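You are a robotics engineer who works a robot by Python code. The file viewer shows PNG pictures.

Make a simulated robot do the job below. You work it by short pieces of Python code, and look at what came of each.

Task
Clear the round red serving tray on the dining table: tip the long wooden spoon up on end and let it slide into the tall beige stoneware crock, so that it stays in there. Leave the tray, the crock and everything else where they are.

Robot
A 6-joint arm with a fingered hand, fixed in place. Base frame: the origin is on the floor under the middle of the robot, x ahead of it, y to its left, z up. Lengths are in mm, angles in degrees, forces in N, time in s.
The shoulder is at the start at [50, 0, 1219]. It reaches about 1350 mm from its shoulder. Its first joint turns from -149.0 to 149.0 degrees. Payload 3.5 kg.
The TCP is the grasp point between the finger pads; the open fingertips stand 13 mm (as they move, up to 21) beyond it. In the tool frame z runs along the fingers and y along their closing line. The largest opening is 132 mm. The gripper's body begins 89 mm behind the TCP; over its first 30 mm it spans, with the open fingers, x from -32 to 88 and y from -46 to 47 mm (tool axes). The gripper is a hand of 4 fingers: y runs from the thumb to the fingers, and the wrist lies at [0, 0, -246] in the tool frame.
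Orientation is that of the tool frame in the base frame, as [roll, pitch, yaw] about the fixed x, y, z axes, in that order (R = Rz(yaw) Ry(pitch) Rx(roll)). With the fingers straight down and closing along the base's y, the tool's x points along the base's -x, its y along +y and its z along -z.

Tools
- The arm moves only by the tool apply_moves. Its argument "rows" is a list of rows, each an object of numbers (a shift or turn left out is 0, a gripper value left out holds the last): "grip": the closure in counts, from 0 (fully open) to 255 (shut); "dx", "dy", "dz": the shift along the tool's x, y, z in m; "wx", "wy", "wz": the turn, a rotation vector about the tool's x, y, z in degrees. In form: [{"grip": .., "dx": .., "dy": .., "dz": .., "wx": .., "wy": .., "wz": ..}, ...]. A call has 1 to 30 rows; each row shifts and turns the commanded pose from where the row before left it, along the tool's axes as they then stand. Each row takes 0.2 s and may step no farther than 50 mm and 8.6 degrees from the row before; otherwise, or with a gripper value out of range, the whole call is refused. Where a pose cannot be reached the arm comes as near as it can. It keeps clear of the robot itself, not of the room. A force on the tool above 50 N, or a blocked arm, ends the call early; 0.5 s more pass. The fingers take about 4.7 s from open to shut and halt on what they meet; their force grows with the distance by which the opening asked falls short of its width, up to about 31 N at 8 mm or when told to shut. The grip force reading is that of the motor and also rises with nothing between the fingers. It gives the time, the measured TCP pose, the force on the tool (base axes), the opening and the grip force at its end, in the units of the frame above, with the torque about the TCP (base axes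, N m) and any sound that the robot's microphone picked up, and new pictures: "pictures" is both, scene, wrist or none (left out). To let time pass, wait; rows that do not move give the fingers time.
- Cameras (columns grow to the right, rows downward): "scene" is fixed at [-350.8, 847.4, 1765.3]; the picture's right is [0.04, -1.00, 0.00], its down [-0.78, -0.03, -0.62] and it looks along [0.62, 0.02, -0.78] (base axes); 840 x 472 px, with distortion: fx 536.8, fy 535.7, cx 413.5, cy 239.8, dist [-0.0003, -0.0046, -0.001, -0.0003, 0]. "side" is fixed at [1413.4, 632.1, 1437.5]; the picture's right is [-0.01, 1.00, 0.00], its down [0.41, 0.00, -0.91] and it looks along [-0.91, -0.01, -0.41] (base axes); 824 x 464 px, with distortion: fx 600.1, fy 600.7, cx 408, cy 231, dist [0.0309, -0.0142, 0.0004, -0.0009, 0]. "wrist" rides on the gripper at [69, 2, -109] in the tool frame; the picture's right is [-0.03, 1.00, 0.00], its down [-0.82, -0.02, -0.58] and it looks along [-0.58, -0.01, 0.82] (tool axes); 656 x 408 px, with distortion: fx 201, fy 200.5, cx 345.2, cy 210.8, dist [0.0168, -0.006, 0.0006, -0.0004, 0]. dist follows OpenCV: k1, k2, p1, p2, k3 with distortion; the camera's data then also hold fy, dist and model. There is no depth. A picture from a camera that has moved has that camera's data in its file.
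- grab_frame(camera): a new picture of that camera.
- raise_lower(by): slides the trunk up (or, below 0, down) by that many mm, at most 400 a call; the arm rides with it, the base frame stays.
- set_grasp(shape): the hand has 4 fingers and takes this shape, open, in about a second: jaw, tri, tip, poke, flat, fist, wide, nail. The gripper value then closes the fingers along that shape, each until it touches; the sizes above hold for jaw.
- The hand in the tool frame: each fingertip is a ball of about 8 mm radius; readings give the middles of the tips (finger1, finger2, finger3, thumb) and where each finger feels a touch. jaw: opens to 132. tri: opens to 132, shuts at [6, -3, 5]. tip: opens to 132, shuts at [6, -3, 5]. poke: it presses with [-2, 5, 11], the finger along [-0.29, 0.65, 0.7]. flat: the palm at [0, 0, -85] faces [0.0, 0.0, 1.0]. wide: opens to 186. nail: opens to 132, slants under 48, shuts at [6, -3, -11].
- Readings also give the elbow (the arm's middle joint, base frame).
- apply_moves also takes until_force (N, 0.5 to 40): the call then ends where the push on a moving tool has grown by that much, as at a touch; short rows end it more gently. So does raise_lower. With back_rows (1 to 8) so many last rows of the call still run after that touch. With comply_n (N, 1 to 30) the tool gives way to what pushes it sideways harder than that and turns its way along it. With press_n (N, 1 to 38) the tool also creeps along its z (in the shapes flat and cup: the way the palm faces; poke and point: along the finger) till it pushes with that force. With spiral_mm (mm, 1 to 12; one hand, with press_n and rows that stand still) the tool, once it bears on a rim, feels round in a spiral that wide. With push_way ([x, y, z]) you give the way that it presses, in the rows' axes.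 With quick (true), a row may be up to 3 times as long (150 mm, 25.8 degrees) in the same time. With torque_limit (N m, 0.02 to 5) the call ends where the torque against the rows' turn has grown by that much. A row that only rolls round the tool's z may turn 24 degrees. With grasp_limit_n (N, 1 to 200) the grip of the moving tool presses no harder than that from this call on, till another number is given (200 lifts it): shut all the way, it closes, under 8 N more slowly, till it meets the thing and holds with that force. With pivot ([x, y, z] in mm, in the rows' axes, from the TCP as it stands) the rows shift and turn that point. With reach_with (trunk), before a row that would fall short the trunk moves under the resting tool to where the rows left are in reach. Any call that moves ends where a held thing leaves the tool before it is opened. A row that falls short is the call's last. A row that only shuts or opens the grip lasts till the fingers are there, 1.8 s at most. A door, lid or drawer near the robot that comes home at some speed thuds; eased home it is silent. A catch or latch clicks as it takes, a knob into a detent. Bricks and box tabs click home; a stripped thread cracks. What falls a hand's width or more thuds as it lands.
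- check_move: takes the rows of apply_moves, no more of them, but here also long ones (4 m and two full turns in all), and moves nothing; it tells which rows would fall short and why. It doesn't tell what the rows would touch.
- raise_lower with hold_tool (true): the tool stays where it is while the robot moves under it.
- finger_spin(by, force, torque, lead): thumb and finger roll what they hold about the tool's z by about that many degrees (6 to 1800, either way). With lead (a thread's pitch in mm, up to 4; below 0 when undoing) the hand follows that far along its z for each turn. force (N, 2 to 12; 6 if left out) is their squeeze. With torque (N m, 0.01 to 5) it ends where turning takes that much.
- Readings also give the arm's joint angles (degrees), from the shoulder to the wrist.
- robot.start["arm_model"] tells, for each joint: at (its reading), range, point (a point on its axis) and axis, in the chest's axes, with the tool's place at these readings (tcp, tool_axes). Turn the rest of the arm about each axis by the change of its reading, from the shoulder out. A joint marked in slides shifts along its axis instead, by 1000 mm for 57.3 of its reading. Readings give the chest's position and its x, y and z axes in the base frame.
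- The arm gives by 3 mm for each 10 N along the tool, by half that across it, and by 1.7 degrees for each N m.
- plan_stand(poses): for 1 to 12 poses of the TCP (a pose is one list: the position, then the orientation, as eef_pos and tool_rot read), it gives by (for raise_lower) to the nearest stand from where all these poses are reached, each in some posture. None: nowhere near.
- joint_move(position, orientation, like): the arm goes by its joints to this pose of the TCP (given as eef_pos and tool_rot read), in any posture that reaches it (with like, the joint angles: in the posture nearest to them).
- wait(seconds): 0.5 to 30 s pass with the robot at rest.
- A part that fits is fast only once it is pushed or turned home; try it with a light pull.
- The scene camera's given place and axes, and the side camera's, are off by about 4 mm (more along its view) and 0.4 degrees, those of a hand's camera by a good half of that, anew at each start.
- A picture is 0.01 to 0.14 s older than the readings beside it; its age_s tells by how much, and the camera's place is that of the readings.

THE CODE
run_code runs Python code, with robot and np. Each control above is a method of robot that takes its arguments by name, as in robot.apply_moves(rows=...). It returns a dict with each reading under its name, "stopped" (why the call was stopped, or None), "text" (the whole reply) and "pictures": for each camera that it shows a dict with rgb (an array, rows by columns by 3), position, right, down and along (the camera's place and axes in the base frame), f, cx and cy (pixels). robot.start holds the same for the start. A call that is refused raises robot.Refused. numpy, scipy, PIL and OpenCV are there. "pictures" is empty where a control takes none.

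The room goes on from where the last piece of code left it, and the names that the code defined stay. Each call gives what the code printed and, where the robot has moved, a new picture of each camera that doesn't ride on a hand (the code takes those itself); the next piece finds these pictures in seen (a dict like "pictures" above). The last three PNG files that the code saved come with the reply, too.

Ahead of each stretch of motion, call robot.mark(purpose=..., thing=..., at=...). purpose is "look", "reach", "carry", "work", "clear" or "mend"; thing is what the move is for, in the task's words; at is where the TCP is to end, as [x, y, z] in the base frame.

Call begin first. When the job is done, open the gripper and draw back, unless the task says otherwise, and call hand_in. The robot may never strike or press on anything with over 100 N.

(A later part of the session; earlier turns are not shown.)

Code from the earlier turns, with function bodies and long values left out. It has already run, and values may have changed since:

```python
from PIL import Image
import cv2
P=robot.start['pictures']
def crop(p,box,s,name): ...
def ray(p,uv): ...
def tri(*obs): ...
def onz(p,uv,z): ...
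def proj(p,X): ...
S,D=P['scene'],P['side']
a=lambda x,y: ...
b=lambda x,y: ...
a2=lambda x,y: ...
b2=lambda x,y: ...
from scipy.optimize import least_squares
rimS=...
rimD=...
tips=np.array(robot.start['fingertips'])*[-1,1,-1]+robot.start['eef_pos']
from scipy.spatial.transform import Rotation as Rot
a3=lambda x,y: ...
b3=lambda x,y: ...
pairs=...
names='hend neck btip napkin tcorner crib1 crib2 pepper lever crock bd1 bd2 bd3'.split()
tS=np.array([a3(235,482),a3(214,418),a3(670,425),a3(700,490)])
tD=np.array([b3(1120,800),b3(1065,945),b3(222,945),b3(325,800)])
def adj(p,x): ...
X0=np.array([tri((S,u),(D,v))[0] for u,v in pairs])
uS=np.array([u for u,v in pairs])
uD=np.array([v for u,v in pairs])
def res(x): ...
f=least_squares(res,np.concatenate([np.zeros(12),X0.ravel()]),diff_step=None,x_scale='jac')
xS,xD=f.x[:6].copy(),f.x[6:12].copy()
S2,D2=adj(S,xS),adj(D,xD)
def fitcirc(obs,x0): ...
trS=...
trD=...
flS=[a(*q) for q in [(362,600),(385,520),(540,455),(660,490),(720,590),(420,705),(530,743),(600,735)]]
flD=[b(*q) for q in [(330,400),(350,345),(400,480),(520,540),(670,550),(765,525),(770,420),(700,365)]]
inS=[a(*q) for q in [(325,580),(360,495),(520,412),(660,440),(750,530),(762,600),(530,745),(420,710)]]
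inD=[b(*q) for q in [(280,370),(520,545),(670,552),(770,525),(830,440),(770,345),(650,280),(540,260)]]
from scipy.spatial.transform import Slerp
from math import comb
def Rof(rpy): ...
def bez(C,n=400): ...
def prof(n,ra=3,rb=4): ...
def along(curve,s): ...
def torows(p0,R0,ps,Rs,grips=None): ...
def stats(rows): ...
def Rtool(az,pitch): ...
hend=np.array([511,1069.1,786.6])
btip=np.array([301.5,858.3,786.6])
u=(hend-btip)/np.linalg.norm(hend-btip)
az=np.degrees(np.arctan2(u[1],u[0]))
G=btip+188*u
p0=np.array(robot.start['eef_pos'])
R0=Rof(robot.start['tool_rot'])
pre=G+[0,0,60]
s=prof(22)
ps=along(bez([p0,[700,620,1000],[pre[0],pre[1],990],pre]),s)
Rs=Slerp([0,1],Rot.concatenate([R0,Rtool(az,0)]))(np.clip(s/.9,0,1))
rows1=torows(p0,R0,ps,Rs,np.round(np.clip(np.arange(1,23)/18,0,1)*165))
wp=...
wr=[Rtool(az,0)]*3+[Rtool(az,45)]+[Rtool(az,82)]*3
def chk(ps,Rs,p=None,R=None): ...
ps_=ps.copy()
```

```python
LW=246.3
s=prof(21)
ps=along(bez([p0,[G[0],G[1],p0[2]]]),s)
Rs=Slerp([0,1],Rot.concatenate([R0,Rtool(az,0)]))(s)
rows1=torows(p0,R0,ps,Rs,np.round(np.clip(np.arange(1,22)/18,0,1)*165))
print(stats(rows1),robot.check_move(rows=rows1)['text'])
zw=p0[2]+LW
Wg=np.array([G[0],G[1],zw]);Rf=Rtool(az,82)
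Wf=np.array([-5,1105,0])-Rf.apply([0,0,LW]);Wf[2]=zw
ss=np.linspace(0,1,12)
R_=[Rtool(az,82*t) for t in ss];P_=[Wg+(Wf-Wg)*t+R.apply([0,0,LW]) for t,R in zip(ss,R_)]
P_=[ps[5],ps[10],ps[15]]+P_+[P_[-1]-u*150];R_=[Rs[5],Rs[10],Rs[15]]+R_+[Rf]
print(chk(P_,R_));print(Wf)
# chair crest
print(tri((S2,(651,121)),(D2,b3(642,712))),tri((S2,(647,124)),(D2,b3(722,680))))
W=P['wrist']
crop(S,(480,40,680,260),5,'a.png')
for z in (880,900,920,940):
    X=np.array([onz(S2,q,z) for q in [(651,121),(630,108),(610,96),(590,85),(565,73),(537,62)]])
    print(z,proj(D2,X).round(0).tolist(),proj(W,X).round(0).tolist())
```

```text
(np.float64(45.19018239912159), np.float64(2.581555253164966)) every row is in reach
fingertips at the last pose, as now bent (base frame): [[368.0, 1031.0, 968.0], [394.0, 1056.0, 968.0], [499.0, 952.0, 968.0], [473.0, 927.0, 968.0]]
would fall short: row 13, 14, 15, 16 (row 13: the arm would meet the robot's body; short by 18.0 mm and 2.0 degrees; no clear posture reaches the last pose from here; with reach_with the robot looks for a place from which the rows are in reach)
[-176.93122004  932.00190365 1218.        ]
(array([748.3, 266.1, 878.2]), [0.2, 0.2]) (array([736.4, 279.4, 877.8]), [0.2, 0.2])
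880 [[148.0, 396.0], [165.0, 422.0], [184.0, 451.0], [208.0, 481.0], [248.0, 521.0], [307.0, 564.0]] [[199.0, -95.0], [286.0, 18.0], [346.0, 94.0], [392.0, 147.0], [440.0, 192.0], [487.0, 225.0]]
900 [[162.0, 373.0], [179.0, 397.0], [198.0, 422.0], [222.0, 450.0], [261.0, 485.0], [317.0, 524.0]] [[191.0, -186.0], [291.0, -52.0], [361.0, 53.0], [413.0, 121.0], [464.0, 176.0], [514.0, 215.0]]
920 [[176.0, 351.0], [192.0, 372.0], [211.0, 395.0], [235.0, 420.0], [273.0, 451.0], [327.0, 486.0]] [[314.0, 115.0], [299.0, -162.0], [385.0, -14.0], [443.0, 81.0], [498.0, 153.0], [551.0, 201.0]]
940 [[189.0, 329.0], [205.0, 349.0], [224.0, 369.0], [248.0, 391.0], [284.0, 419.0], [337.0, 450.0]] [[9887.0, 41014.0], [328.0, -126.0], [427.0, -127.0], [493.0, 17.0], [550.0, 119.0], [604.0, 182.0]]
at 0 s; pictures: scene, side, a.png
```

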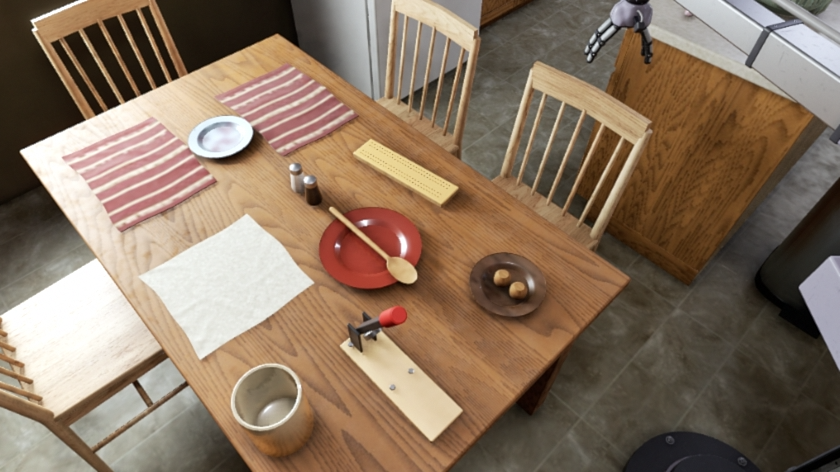

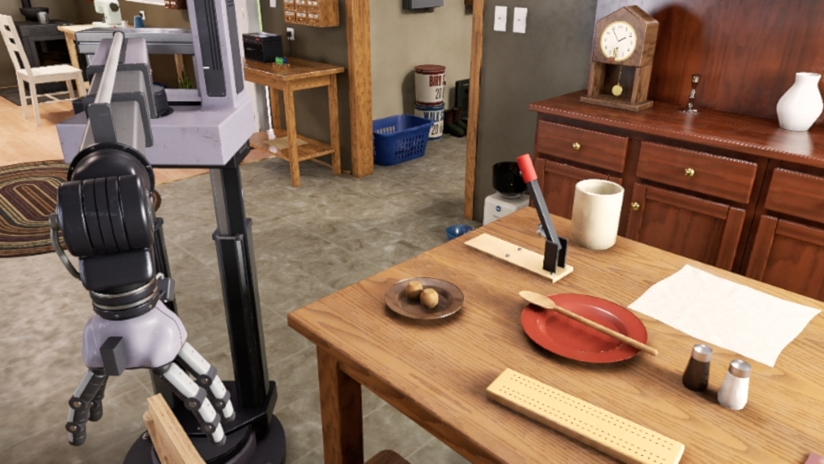

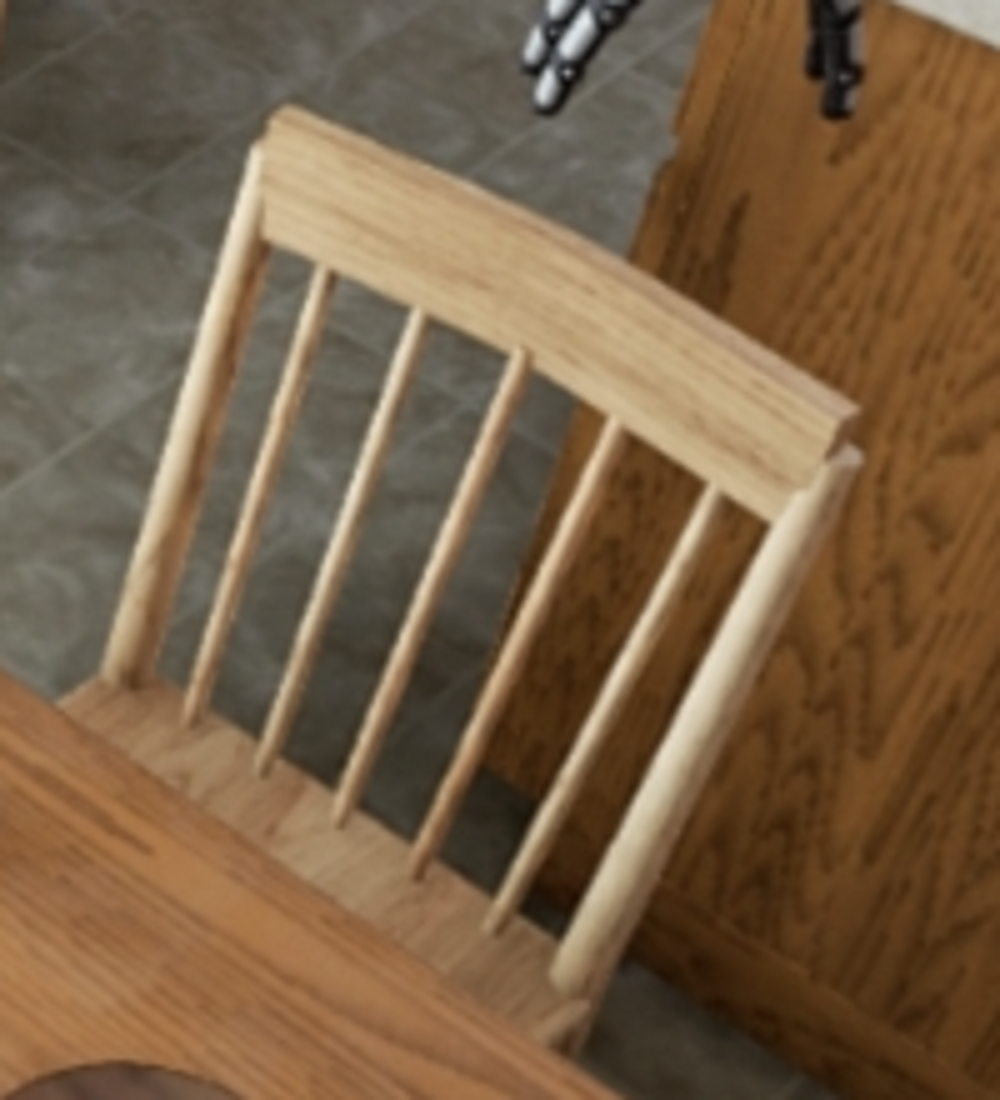

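```python
def wpos(azi,r): return np.array([50+r*np.cos(np.radians(azi)),r*np.sin(np.radians(azi)),zw])
for r_ in (700,900,1050):
  for azi in (90,93,95,96,97,100,105):
    R=Rtool(az,0)
    print(r_,azi,chk([ps[5],ps[10],ps[15],ps[20],wpos(80,r_)-[0,0,LW],wpos(azi,r_)-[0,0,LW]],[Rs[5],Rs[10],Rs[15],R,R,R])[:130])
crop(D,(30,0,290,260),4,'a.png')
```

```text
700 90 every row is in reach
700 93 every row is in reach
700 95 every row is in reach
700 96 every row is in reach
700 97 would fall short: row 6 (row 6: the arm would meet the robot's body; short by 14.0 mm and 0.0 degrees; no clear posture reaches th
700 100 would fall short: row 6 (row 6: the arm would meet the robot's body; short by 50.0 mm and 0.0 degrees; no clear posture reaches th
700 105 would fall short: row 6 (row 6: the arm would meet the robot's body; short by 111.0 mm and 0.0 degrees; no clear posture reaches t
900 90 every row is in reach
900 93 every row is in reach
900 95 every row is in reach
900 96 every row is in reach
900 97 would fall short: row 6 (row 6: the arm would meet the robot's body; short by 18.0 mm and 0.0 degrees; no clear posture reaches th
900 100 would fall short: row 6 (row 6: the arm would meet the robot's body; short by 66.0 mm and 0.0 degrees; no clear posture reaches th
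900 105 would fall short: row 6 (row 6: the arm would meet the robot's body; short by 144.0 mm and 0.0 degrees; no clear posture reaches t
1050 90 every row is in reach
1050 93 every row is in reach
1050 95 every row is in reach
1050 96 every row is in reach
1050 97 would fall short: row 6 (row 6: the arm would meet the robot's body; short by 21.0 mm and 0.0 degrees; no clear posture reaches th
1050 100 would fall short: row 6 (row 6: the arm would meet the robot's body; short by 76.0 mm and 0.0 degrees; no clear posture reaches th
1050 105 would fall short: row 6 (row 6: the arm would meet the robot's body; short by 167.0 mm and 0.0 degrees; no clear posture reaches t
at 0 s; pictures: scene, side, a.png
```

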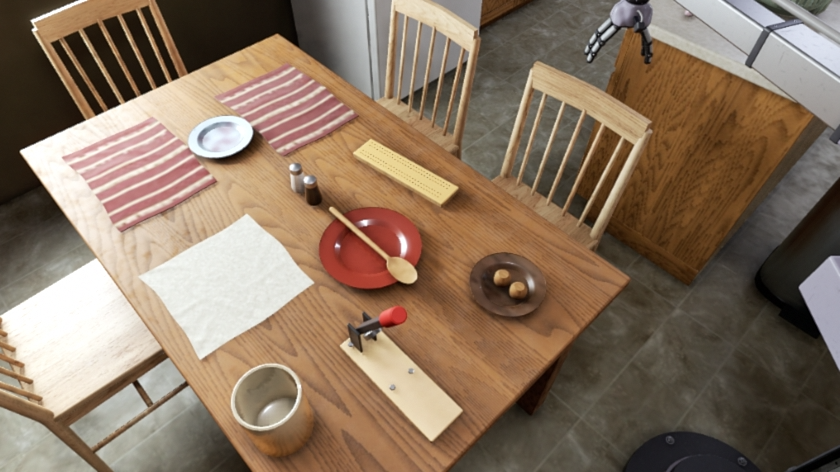

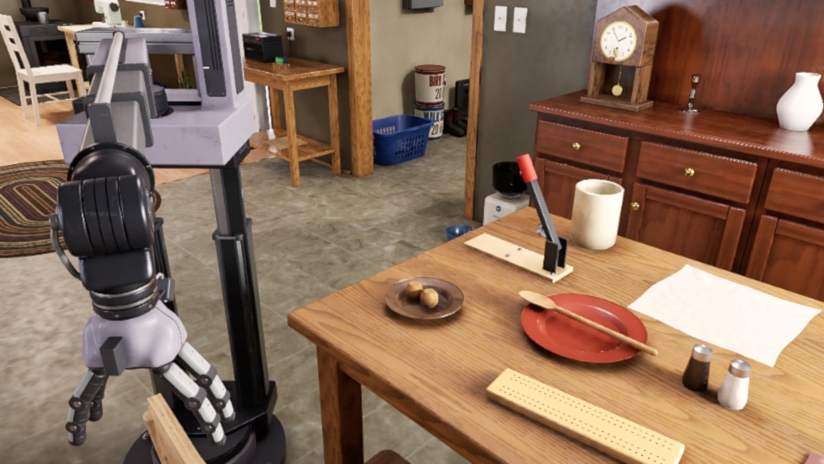

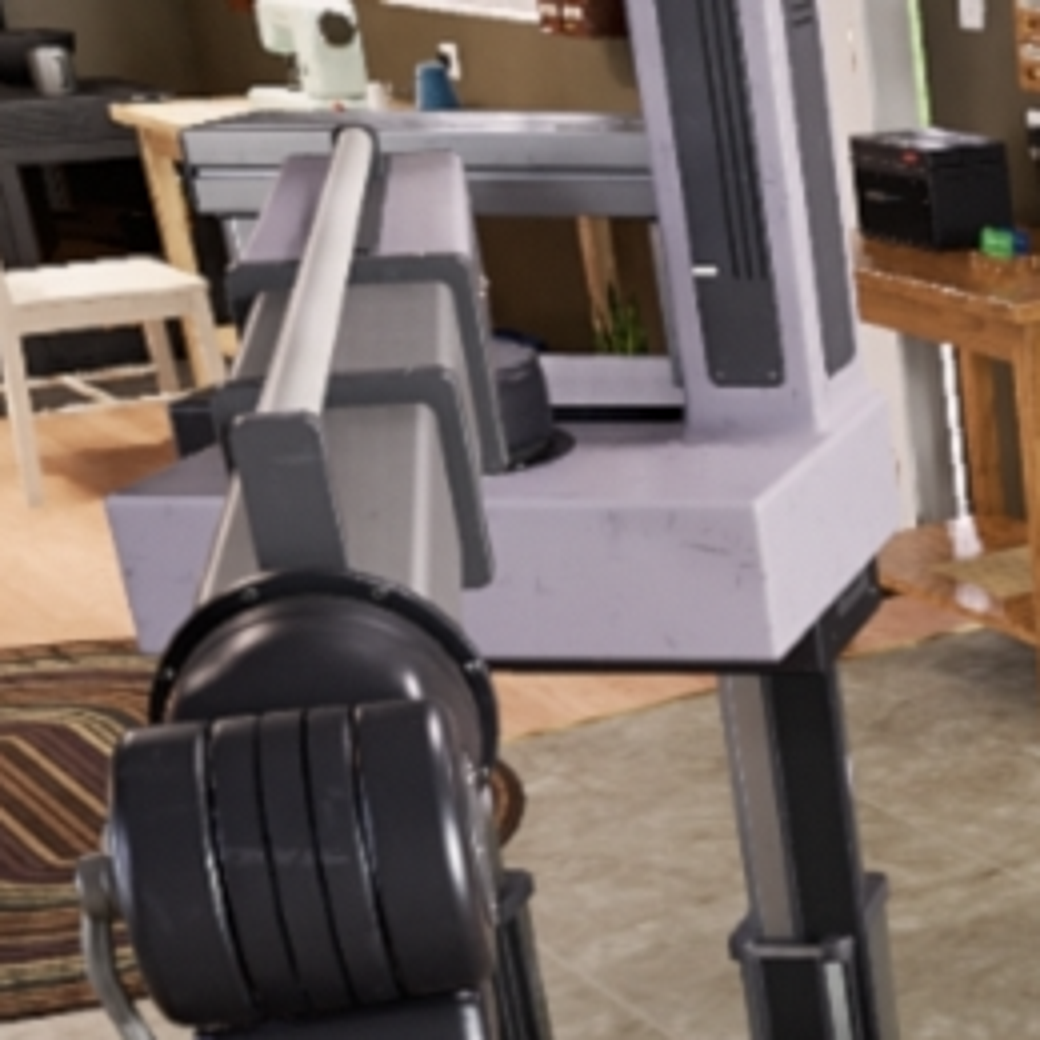

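```python
def sm(t): t=np.clip(t,0,1);return t*t*(3-2*t)
def carry(Wg,az0,azi1,r1,haz1,pit1,n=22,tp=.8):
    a0=np.degrees(np.arctan2(Wg[1],Wg[0]-50));r0=np.hypot(Wg[0]-50,Wg[1])
    s=prof(n,3,4);m=int(round(n*tp));sp=np.r_[prof(m,3,4),np.ones(n-m)]
    P_=[];R_=[]
    for t,k in zip(s,sp):
        a_=a0+(azi1-a0)*t;r_=r0+(r1-r0)*k
        R=Rtool(a_+(az0-a0)*(1-k)+(haz1-azi1)*k,pit1*k)
        w=wpos(a_,r_);w[2]=Wg[2]
        P_.append(w+R.apply([0,0,LW]));R_.append(R)
    return P_,R_
piv=tri((S2,a2(745,205)),(D2,b2(640,630)))[0];print(piv)
lever=np.linspace([81.7,880.6,1020],piv,30)
P_,R_=carry(np.array([G[0],G[1],zw]),az,95.2,876,85.5,79)
print(chk([ps[5],ps[10],ps[15],ps[20]]+P_,[Rs[5],Rs[10],Rs[15],Rs[20]]+R_))
def clear(p,R):
    L=R.inv().apply(lever-p)
    def box(lo,hi): return np.linalg.norm(np.maximum(0,np.maximum(np.array(lo)-L,L-np.array(hi))),axis=1).min()-15
    return np.round([box([-110,-28,-8],[188,28,8]),box([-60,-50,-150],[90,50,-89]),box([-50,-62,-296],[50,62,-150])])
for p,R in zip(P_,R_):
    p=p-[0,0,zw-1185];print(p.round(0),(p+R.apply([188,0,0])).round(0),clear(p,R))
print(clear(p-[0,0,180],R))
```

```text
[154.6 964.1 828. ]
every row is in reach
[431. 995. 939.] [300. 861. 934.] [148. 224. 276.]
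[ 424. 1002.  939.] [296. 865. 926.] [142. 215. 266.]
[ 414. 1013.  941.] [291. 873. 914.] [132. 202. 250.]
[ 398. 1028.  946.] [284. 886. 901.] [118. 186. 231.]
[ 382. 1043.  952.] [276. 900. 891.] [104. 170. 212.]
[ 363. 1057.  961.] [267. 915. 883.] [ 90. 156. 195.]
[ 343. 1070.  972.] [258. 932. 878.] [ 77. 144. 179.]
[ 322. 1083.  984.] [247. 949. 875.] [ 65. 130. 161.]
[ 299. 1094.  999.] [234. 967. 876.] [ 57. 115. 143.]
[ 274. 1104. 1015.] [220. 986. 879.] [ 54. 103. 128.]
[ 248. 1111. 1033.] [ 204. 1004.  885.] [ 58.  93. 116.]
[ 220. 1117. 1052.] [ 186. 1021.  894.] [ 69.  86. 107.]
[ 191. 1120. 1072.] [ 166. 1038.  905.] [ 82.  81. 101.]
[ 162. 1121. 1093.] [ 144. 1053.  919.] [96. 77. 97.]
[ 132. 1120. 1111.] [ 119. 1065.  932.] [108.  75.  95.]
[ 102. 1118. 1124.] [  94. 1073.  942.] [119.  73.  95.]
[  73. 1116. 1133.] [  67. 1077.  950.] [131.  72.  94.]
[  45. 1115. 1138.] [  40. 1079.  953.] [142.  73.  94.]
[  23. 1115. 1138.] [  19. 1079.  953.] [151.  77.  96.]
[   6. 1114. 1138.] [   3. 1078.  953.] [158.  82.  99.]
[  -5. 1114. 1138.] [  -8. 1078.  953.] [163.  86. 102.]
[ -10. 1113. 1138.] [ -13. 1078.  953.] [166.  88. 104.]
[164.  77.  33.]
at 0 s; pictures: scene, side
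```

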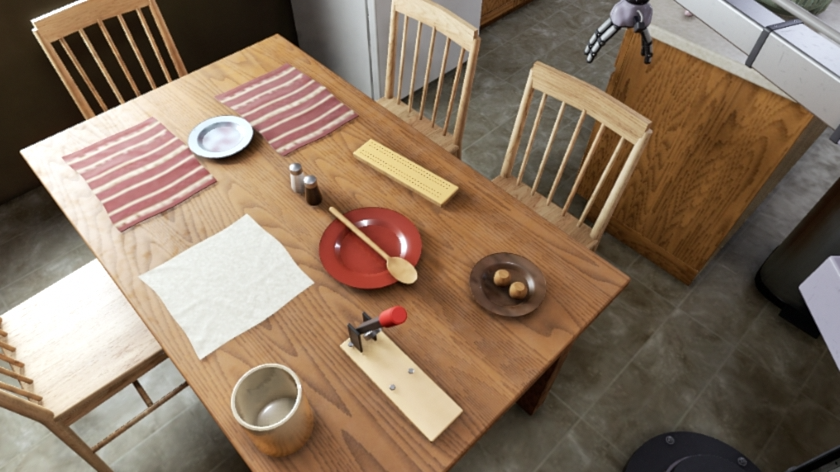

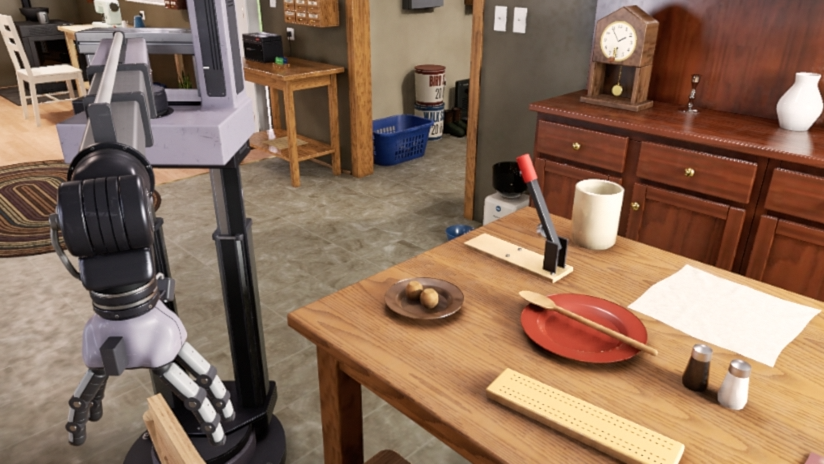

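```python
robot.mark(purpose='reach',thing='long wooden spoon',at=[float(v) for v in G.round(0)])
r1=robot.apply_moves(rows=rows1,pictures='wrist')
print(r1['text'])
W1=r1['pictures']['wrist']
def overlay(p,pts,name,box=None,s=2):
    im=np.asarray(p['rgb']).astype(np.uint8)
    if box is None: box=(0,0,im.shape[1],im.shape[0])
    im=cv2.resize(im[box[1]:box[3],box[0]:box[2]],None,fx=s,fy=s,interpolation=cv2.INTER_CUBIC)
    for q in proj(p,np.array(pts)):
        c=((q-box[:2]+.5)*s-.5)
        if np.abs(c).max()<1e4: cv2.circle(im,(int(round(c[0])),int(round(c[1]))),2,(0,255,0),-1)
    Image.fromarray(im).save(name)
def circ(c,r,n=36): return [[c[0]+r*np.cos(t),c[1]+r*np.sin(t),c[2]] for t in np.linspace(0,2*np.pi,n,endpoint=False)]
overlay(W1,list(np.linspace(hend,btip,15))+circ([406.4,965.2,778],119),'a.png')
```

```text
time_s: 4.6
eef_pos: [435.1, 990.5, 972.6]
tool_rot: [-179.7, -0.1, -135.0]
force: [0.0, -0.3, -0.5]
torque: [0.02, 0.01, 0.01]
opening: 46.6
grasp_force: 0.1
shape: jaw
fingertips: [[18.3, 30.9, 5.1], [-17.7, 31.0, 4.8], [-17.4, -31.3, 4.9], [18.3, -31.1, 4.4]]
joint angles: [-68.9, 0.0, 15.6, 17.9, -0.2, -90.2, -66.3]
elbow: [398.1, 898.3, 1216.5]
joints allow a turn about the tool's z of: [230.0, -100.0]
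trunk travel left (down, up): [-884.0, 86.0]
chest position: [0.3, 0.5, 1218.8]
chest axes: [[1.0, 0.0, 0.0], [0.0, 1.0, 0.0], [0.0, 0.0, 1.0]]
at 5 s; pictures: scene, side, a.png
```

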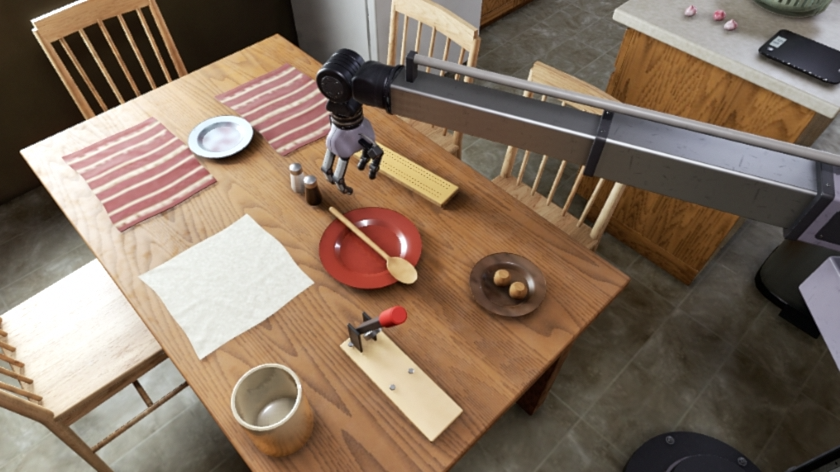

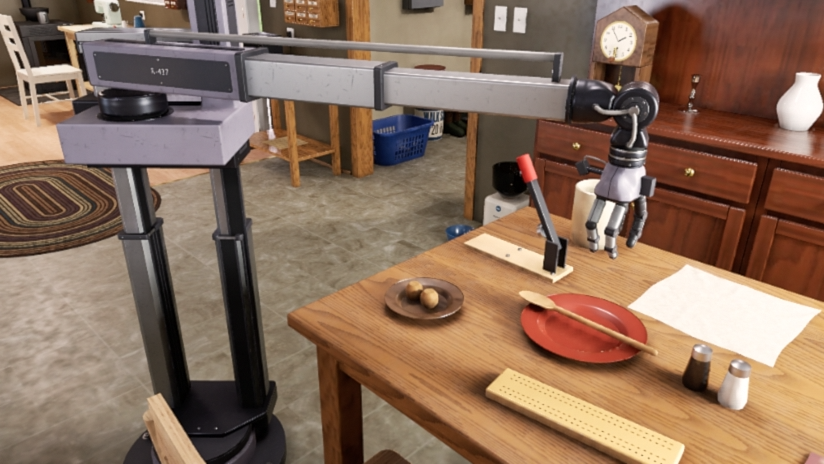

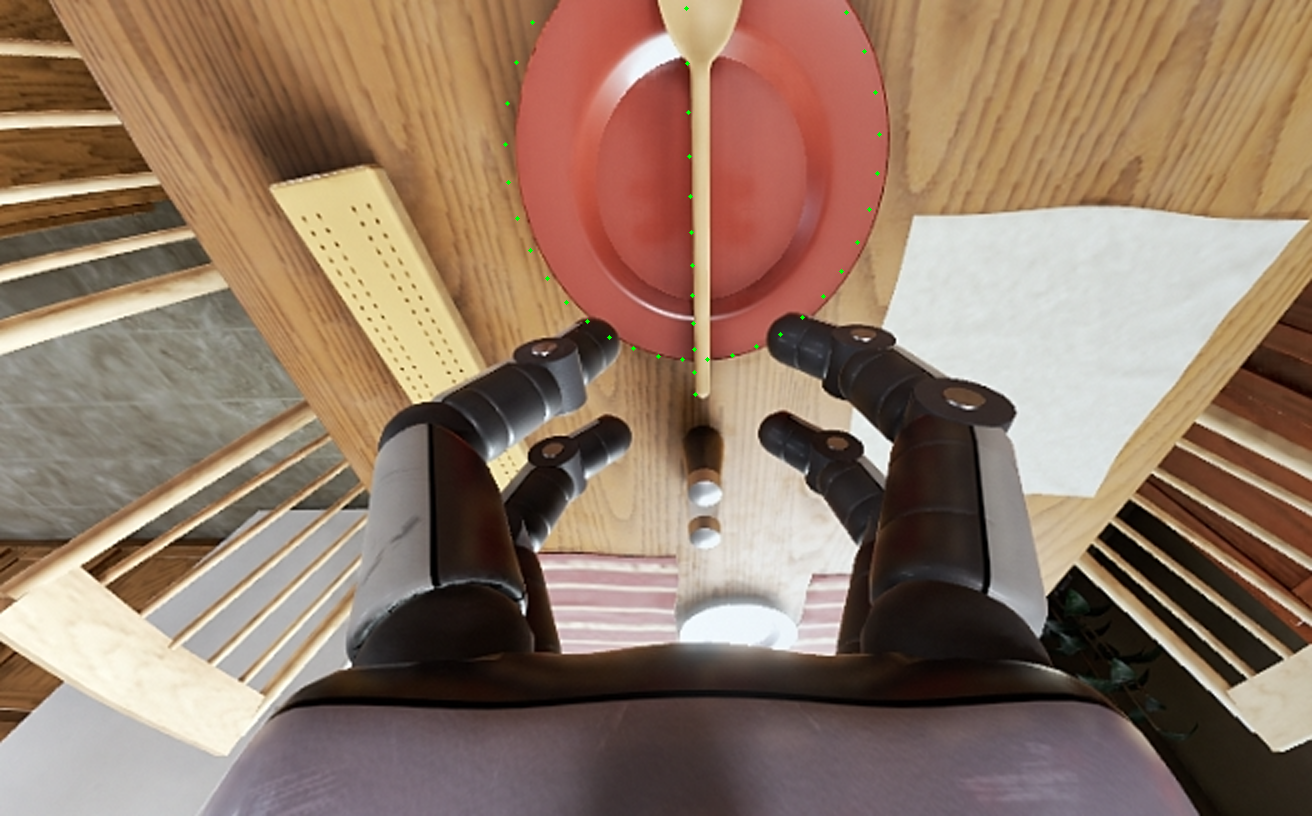

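```python
def grab(cam,n=4):
    o=[robot.grab_frame(camera=cam) for _ in range(n)]
    p=dict(o[-1]['pictures'][cam]);p['rgb']=np.mean([x['pictures'][cam]['rgb'] for x in o],0).round().astype(np.uint8);return p
W1b=grab('wrist');S1=grab('scene');D1=grab('side')
print(W1['position'],W1b['position'],W1['along'],W1b['along'],W1['right'],W1b['right'])
def tipsof(r): return Rof(r['tool_rot']).apply(np.array(r['fingertips']))+r['eef_pos']
t1=tipsof(r1);print(t1)
overlay(W1b,list(np.linspace(hend,btip,15))+circ([406.4,965.2,778],119)+list(t1),'a.png',(240,0,480,290),4)
overlay(adj(S1,xS),t1,'b.png',(300,130,400,220),10)
overlay(adj(D1,xD),t1,'c.png',(570,180,670,270),10)
```

```text
[ 382.9  943.8 1081.7] [ 382.9  943.8 1081.7] [ 0.4195  0.3962 -0.8167] [ 0.4195  0.3962 -0.8167] [-0.6911  0.7228 -0.0044] [-0.6911  0.7228 -0.0044]
[[ 400.32305408  999.38388981  967.37022615]
 [ 425.7074086  1024.91188517  967.60686616]
 [ 469.54807489  980.64751378  967.83359134]
 [ 444.16174641  955.54772652  968.39484475]]
at 5 s; pictures: a.png, b.png, c.png
```

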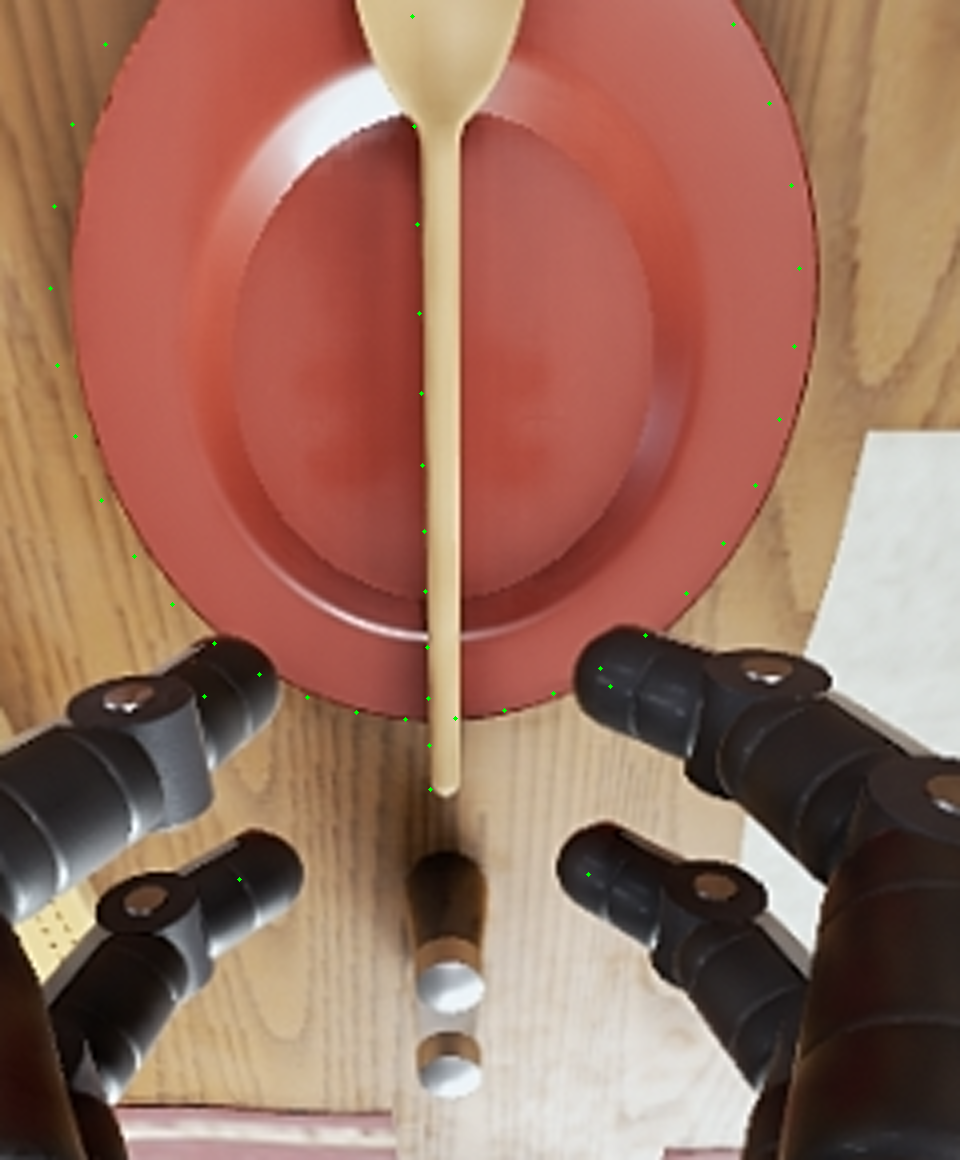

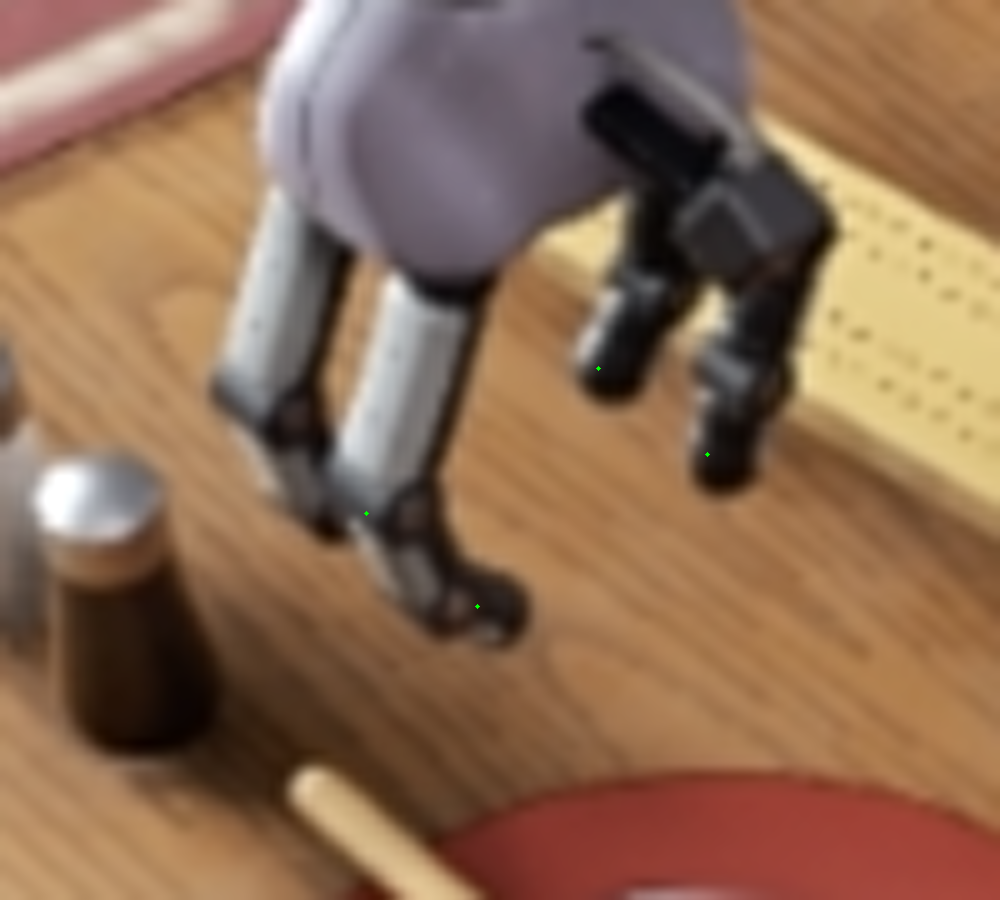

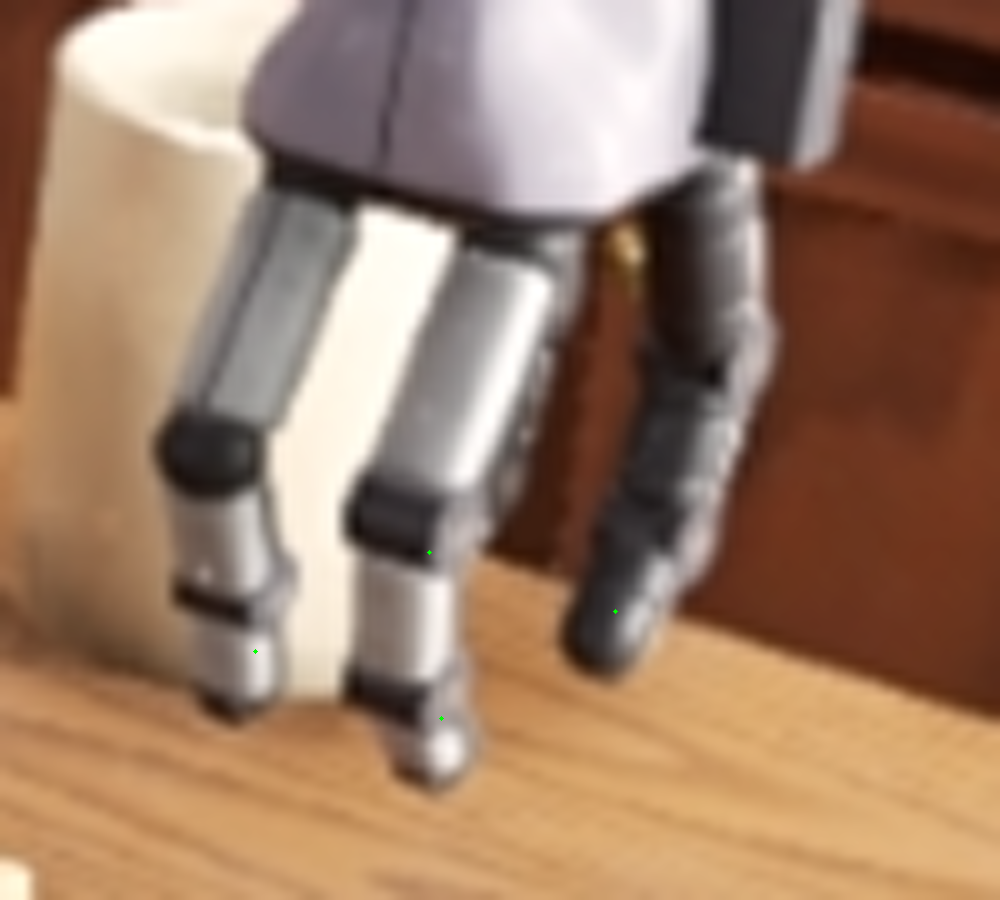

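```python
def cv_(ox,oy,s): return lambda x,y:(ox+(x+.5)/s-.5,oy+(y+.5)/s-.5)
w4=cv_(240,0,4);w2=cv_(0,0,2);s10=cv_(300,130,10);d10=cv_(570,180,10)
tW1=np.array([w4(628,680),w4(603,868),w4(257,875),w4(226,690)])
tS1=np.array([s10(495,605),s10(610,372),s10(723,462)]);iS=[0,2,3]
tD1=np.array([d10(603,636),d10(432,748),d10(238,680)]);iD=[1,2,3]
iW=[0,1,3,5,6,7]
uW=np.array([w4(446,793),w4(441,127),w4(868,431),w2(372,166),w2(271,186),w4(450,988)])
def res2(x):
    s,d,w=adj(S,x[:6]),adj(D,x[6:12]),adj(W1b,x[12:18]);e=x[18:21];X=x[21:].reshape(-1,3)
    return np.concatenate([((proj(s,X)-uS)/.7).ravel(),((proj(d,X)-uD)/.7).ravel(),((proj(s,tips+e)-tS)/.8).ravel(),((proj(d,tips+e)-tD)/1.2).ravel(),e/2,
      ((proj(s,t1[iS])-tS1)/.6).ravel(),((proj(d,t1[iD])-tD1)/.7).ravel(),((proj(w,t1)-tW1)/.8).ravel(),((proj(w,X[iW])-uW)/1.).ravel(),
      x[:3]/4.5,x[3:6]/.4,x[6:9]/4.5,x[9:12]/.4,x[12:15]/2.5,x[15:18]/.3,
      [(X[10,2]-X[11,2])/1,(X[10,2]-X[12,2])/1,(X[5,2]-X[6,2])/1,(X[3,2]-1-X[4,2])/1.5]])
f2=least_squares(res2,np.concatenate([xS,xD,np.zeros(9),X0.ravel()]),x_scale='jac',loss='soft_l1',f_scale=2)
print(f2.x[:21].round(2),f2.cost)
XX=f2.x[21:].reshape(-1,3)
for n,X in zip(names,XX):print(n,X.round(1))
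xS,xD,xW=f2.x[:6].copy(),f2.x[6:12].copy(),f2.x[12:18].copy()
S2,D2,W2=adj(S,xS),adj(D,xD),adj(W1b,xW)
print((proj(S2,t1[iS])-tS1).round(1),(proj(D2,t1[iD])-tD1).round(1),(proj(W2,t1)-tW1).round(1),(proj(W2,XX[iW])-uW).round(1))
trW=[w4(*q) for q in [(150,8),(95,130),(73,280),(90,420),(150,555),(350,703),(520,712),(720,570),(800,400),(820,260),(800,110),(755,5)]]
flW=[w4(*q) for q in [(400,115),(330,148),(265,225),(236,350),(255,470),(320,560),(400,597),(490,595),(570,550),(635,450),(654,340),(625,220),(560,145),(490,115)]]
print('crock',fitcirc([(S2,rimS),(D2,rimD)],[-15,1104,910,58]))
print('tray',fitcirc([(S2,trS),(D2,trD),(W2,trW)],[390,970,780,113]))
print('floor',fitcirc([(S2,flS[:5]),(D2,flD[:2]+flD[-2:]),(W2,flW)],[390,970,770,70]))
Rn=Rof(r1['tool_rot']);pn=np.array(r1['eef_pos'])
v=np.array([-u[1],u[0],0])
for X in XX[:3]: print('rel along, lateral',((X-pn)@u).round(1),((X-pn)@v).round(1))
for y,x0,x1 in ((200,423,461),(500,428,462),(750,432,460)):
    A,B=onz(W2,w4(x0,y),XX[0,2]),onz(W2,w4(x1,y),XX[0,2]);print('dia',np.linalg.norm(A-B).round(1),(((A+B)/2-pn)@u).round(1),(((A+B)/2-pn)@v).round(1))
```

```text
[-2.87  2.58  5.   -0.18  0.2  -0.63 -4.31  2.31 -1.08  0.1   0.    0.23
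  1.93 -1.64  1.65 -0.14 -0.09 -0.08 -0.19  1.14  1.22] 13.255730643934697
hend [ 508.8 1071.9  790.4]
neck [359.  922.2 790.9]
btip [298.6 860.8 790.2]
napkin [ 309.1 1088.3  760.6]
tcorner [340.4 374.3 758.2]
crib1 [539.8 802.4 776.6]
crib2 [597.1 759.2 776.7]
pepper [ 559.9 1122.6  833.9]
lever [  78.4  882.7 1024.7]
crock [ -17.3 1100.3  911.4]
bd1 [ 20.5 763.6 772.9]
bd2 [-38.4 822.  773.1]
bd3 [ 149.2 1010.7  772.9]
[[-0.3  0.3]
 [ 0.2 -0.1]
 [-0.2 -0.5]] [[-0.   0.1]
 [-0.4 -0.4]
 [ 0.6 -0.4]] [[-0.1  0.1]
 [ 0.1  0. ]
 [ 0.1 -0.6]
 [-0.2  0.2]] [[ 0.2 -0.2]
 [ 0.3  0.4]
 [ 0.7  0.4]
 [-0.9  0.1]
 [-0.1  0.3]
 [-0.3 -0.5]]
crock (array([ -15.6, 1099.5,  912.5,   58.9]), np.float64(2.51))
tray (array([403.7, 967.6, 780.8, 119.1]), np.float64(1.7))
floor (array([404.7, 968.6, 765.4,  72. ]), np.float64(1.43))
rel along, lateral 109.6 5.1
rel along, lateral -102.1 5.8
rel along, lateral -188.2 5.4
dia 10.8 -87.0 5.5
dia 11.6 -7.3 5.5
dia 11.5 89.3 5.0
at 5 s; pictures: none, as the robot has not moved
```

```python
G=pn+5.4*v;G[2]=793.5
robot.mark(purpose='reach',thing='long wooden spoon',at=[float(x) for x in G.round(0)])
r2=robot.raise_lower(by=-179)
print(r2['text'])
def adjW(p,r):
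    # wrist camera correction carried in the tool frame
    Rr=Rof(r['tool_rot'])*Rn.inv()
    return adj(p,np.r_[Rr.apply(xW[:3]),Rr.apply(xW[3:])])
W3=adjW(grab('wrist'),r2);S3=adj(grab('scene'),xS);D3=adj(grab('side'),xD)
sp=list(np.linspace(XX[0],XX[2],21));t2=tipsof(r2)
overlay(W3,sp[:11]+list(t2),'a.png',(200,60,500,408),3)
overlay(S3,sp+list(t2),'b.png',(310,180,430,290),8)
overlay(D3,sp+list(t2),'c.png',(510,260,670,370),8)
```

```text
time_s: 7.2
eef_pos: [433.8, 991.4, 794.4]
tool_rot: [-179.8, -0.1, -135.0]
force: [0.0, -0.3, -0.1]
torque: [0.01, 0.01, 0.06]
opening: 46.6
grasp_force: 0.1
shape: jaw
fingertips: [[18.3, 30.9, 5.1], [-17.7, 31.0, 4.8], [-17.4, -31.3, 4.9], [18.3, -31.1, 4.4]]
joint angles: [-68.9, 0.0, 15.5, 17.9, -0.1, -90.2, -66.2]
elbow: [398.5, 900.0, 1039.4]
trunk travel left (down, up): [-705.0, 265.0]
chest position: [-0.1, 0.4, 1041.9]
chest axes: [[1.0, 0.0, 0.0], [0.0, 1.0, 0.0], [0.0, 0.0, 1.0]]
at 7 s; pictures: scene, side, a.png, b.png, c.png
```

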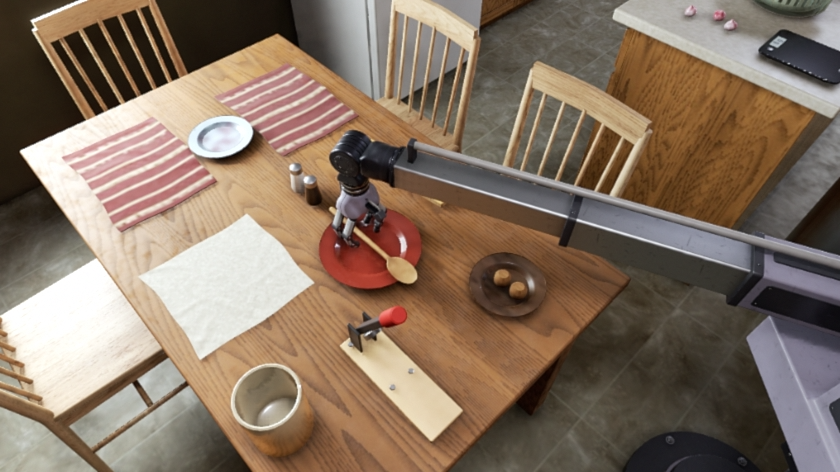

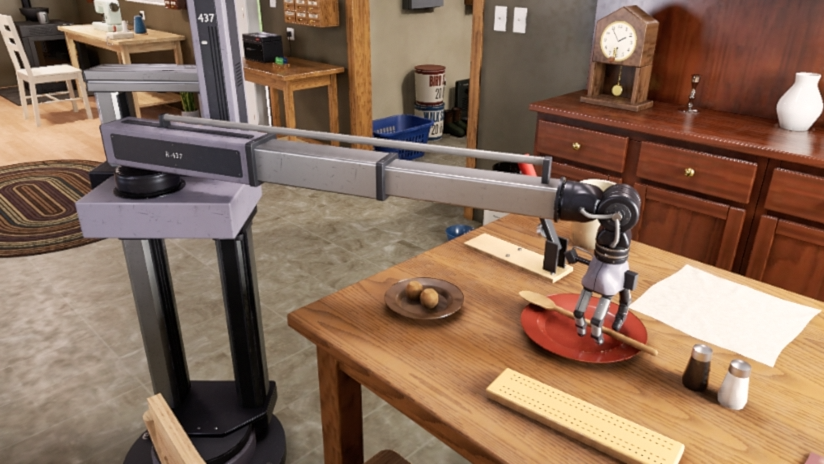

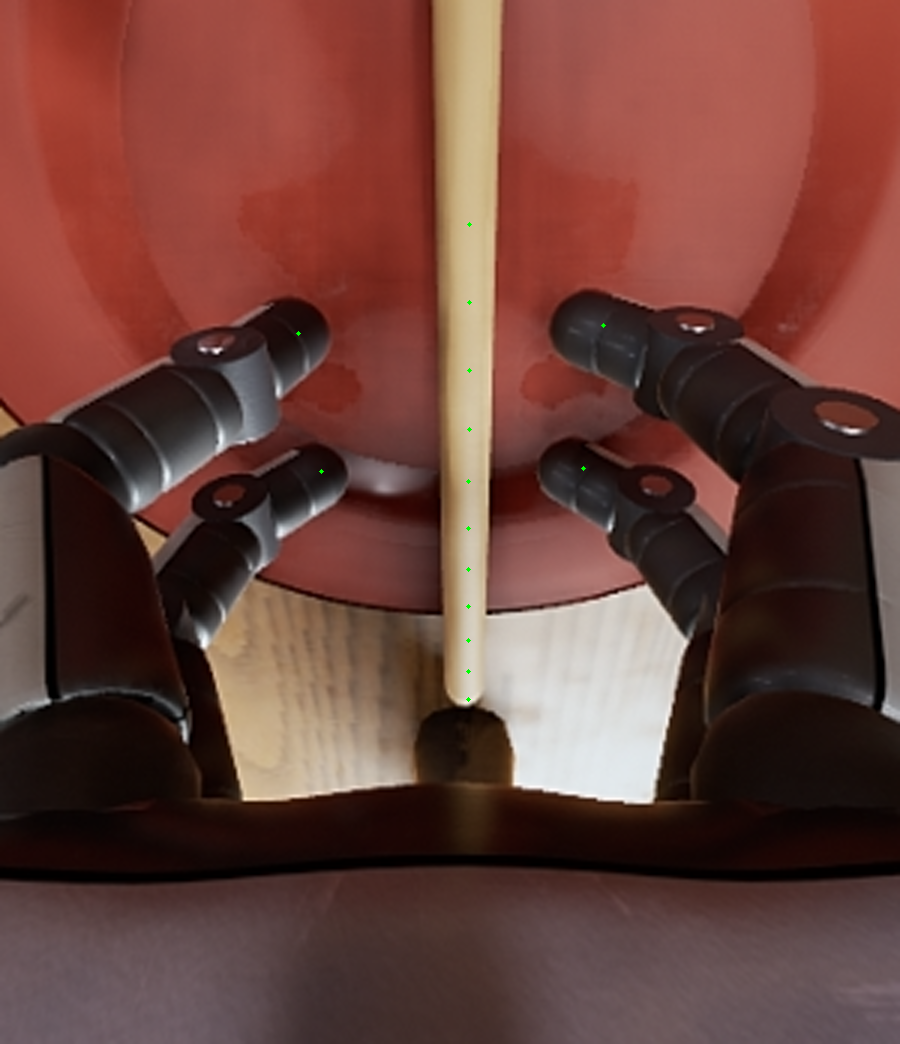

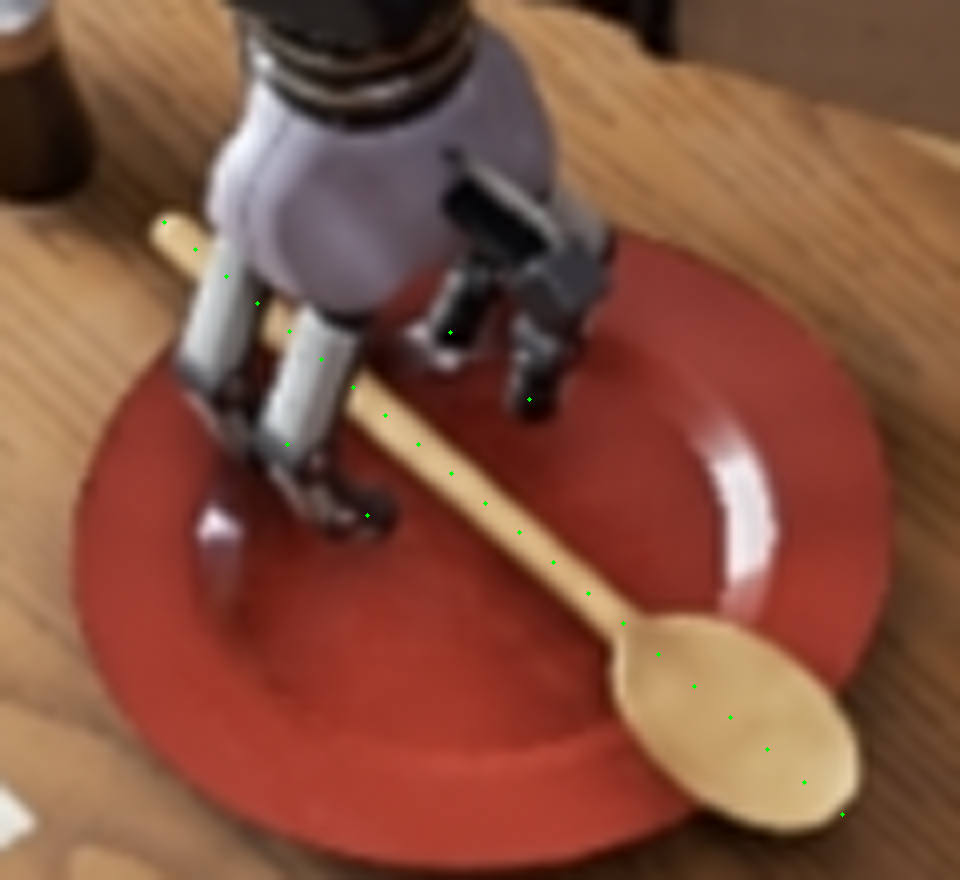

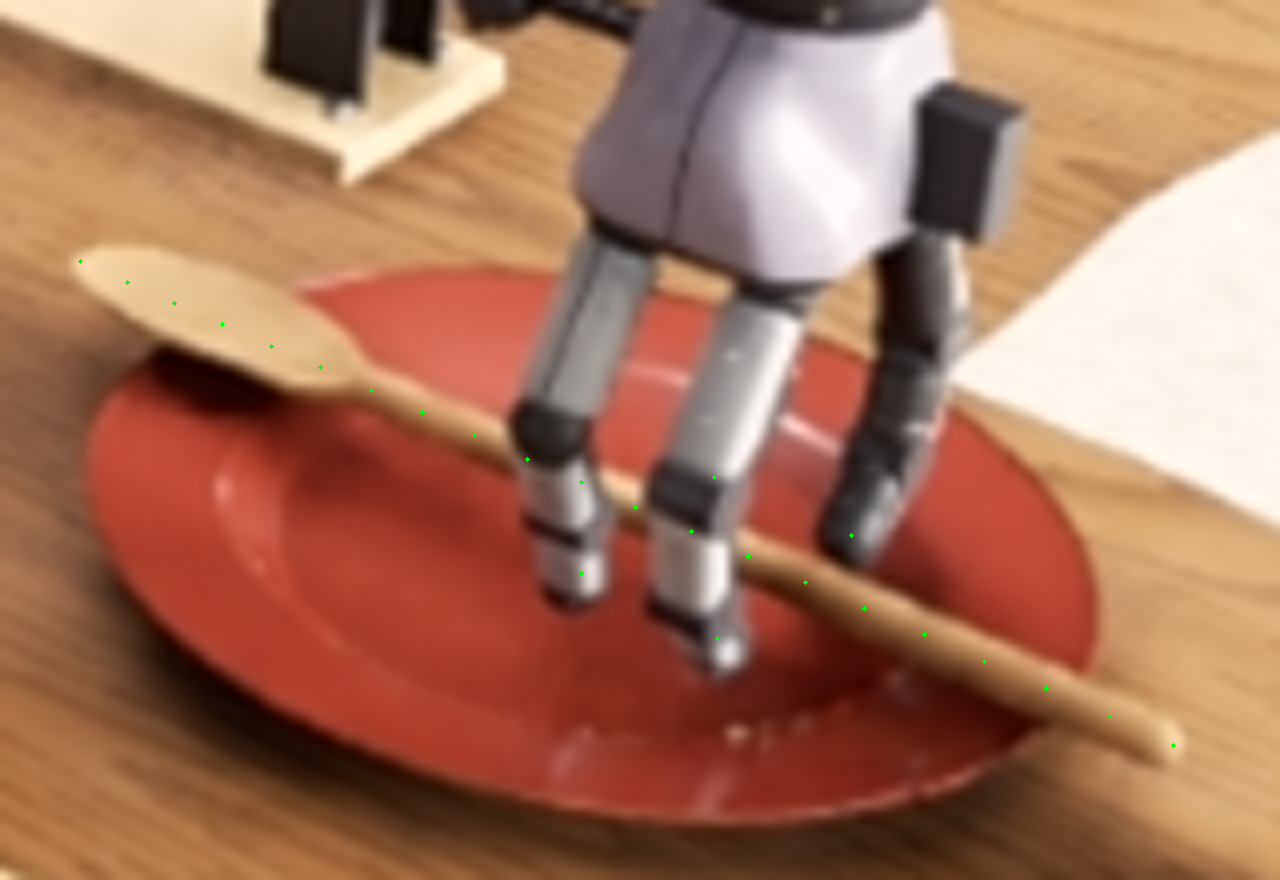

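```python
r3=robot.apply_moves(rows=[dict(dy=0.0025,grip=178),dict(dy=0.002,grip=190),dict(grip=255),dict(grip=255),dict(grip=255)],grasp_limit_n=14)
print(r3['text'])
W4=adjW(grab('wrist'),r3);S4=adj(grab('scene'),xS);D4=adj(grab('side'),xD)
t3=tipsof(r3)
overlay(W4,sp[:11]+list(t3),'a.png',(200,60,500,408),3)
overlay(S4,sp+list(t3),'b.png',(310,180,430,290),8)
overlay(D4,sp+list(t3),'c.png',(510,260,670,370),8)
```

```text
time_s: 9.7
eef_pos: [431.3, 995.2, 793.5]
tool_rot: [-179.8, -0.2, -135.0]
force: [1.2, 0.3, 0.1]
mean force: [-0.07, -0.06, 0.28]
torque: [-0.01, 0.06, -0.01]
opening: 4.5
grasp_force: 13.9
shape: jaw
fingertips: [[18.0, 12.0, 5.2], [-18.0, 12.6, 5.1], [-17.9, -9.7, 5.6], [17.8, -9.4, 4.9]]
touch: [[17.9, 6.8, 5.4], [-18.1, 7.4, 5.0], [-19.4, -5.0, 5.2], [18.3, -3.9, 5.6]]
joint angles: [-69.1, 0.0, 15.6, 18.0, -0.1, -90.2, -66.1]
elbow: [396.9, 901.3, 1038.9]
joints allow a turn about the tool's z of: [230.0, -100.0]
trunk travel left (down, up): [-705.0, 265.0]
chest position: [-0.1, 0.4, 1041.8]
chest axes: [[1.0, 0.0, 0.0], [0.0, 1.0, 0.0], [0.0, 0.0, 1.0]]
at 10 s; pictures: scene, side, a.png, b.png, c.png
```

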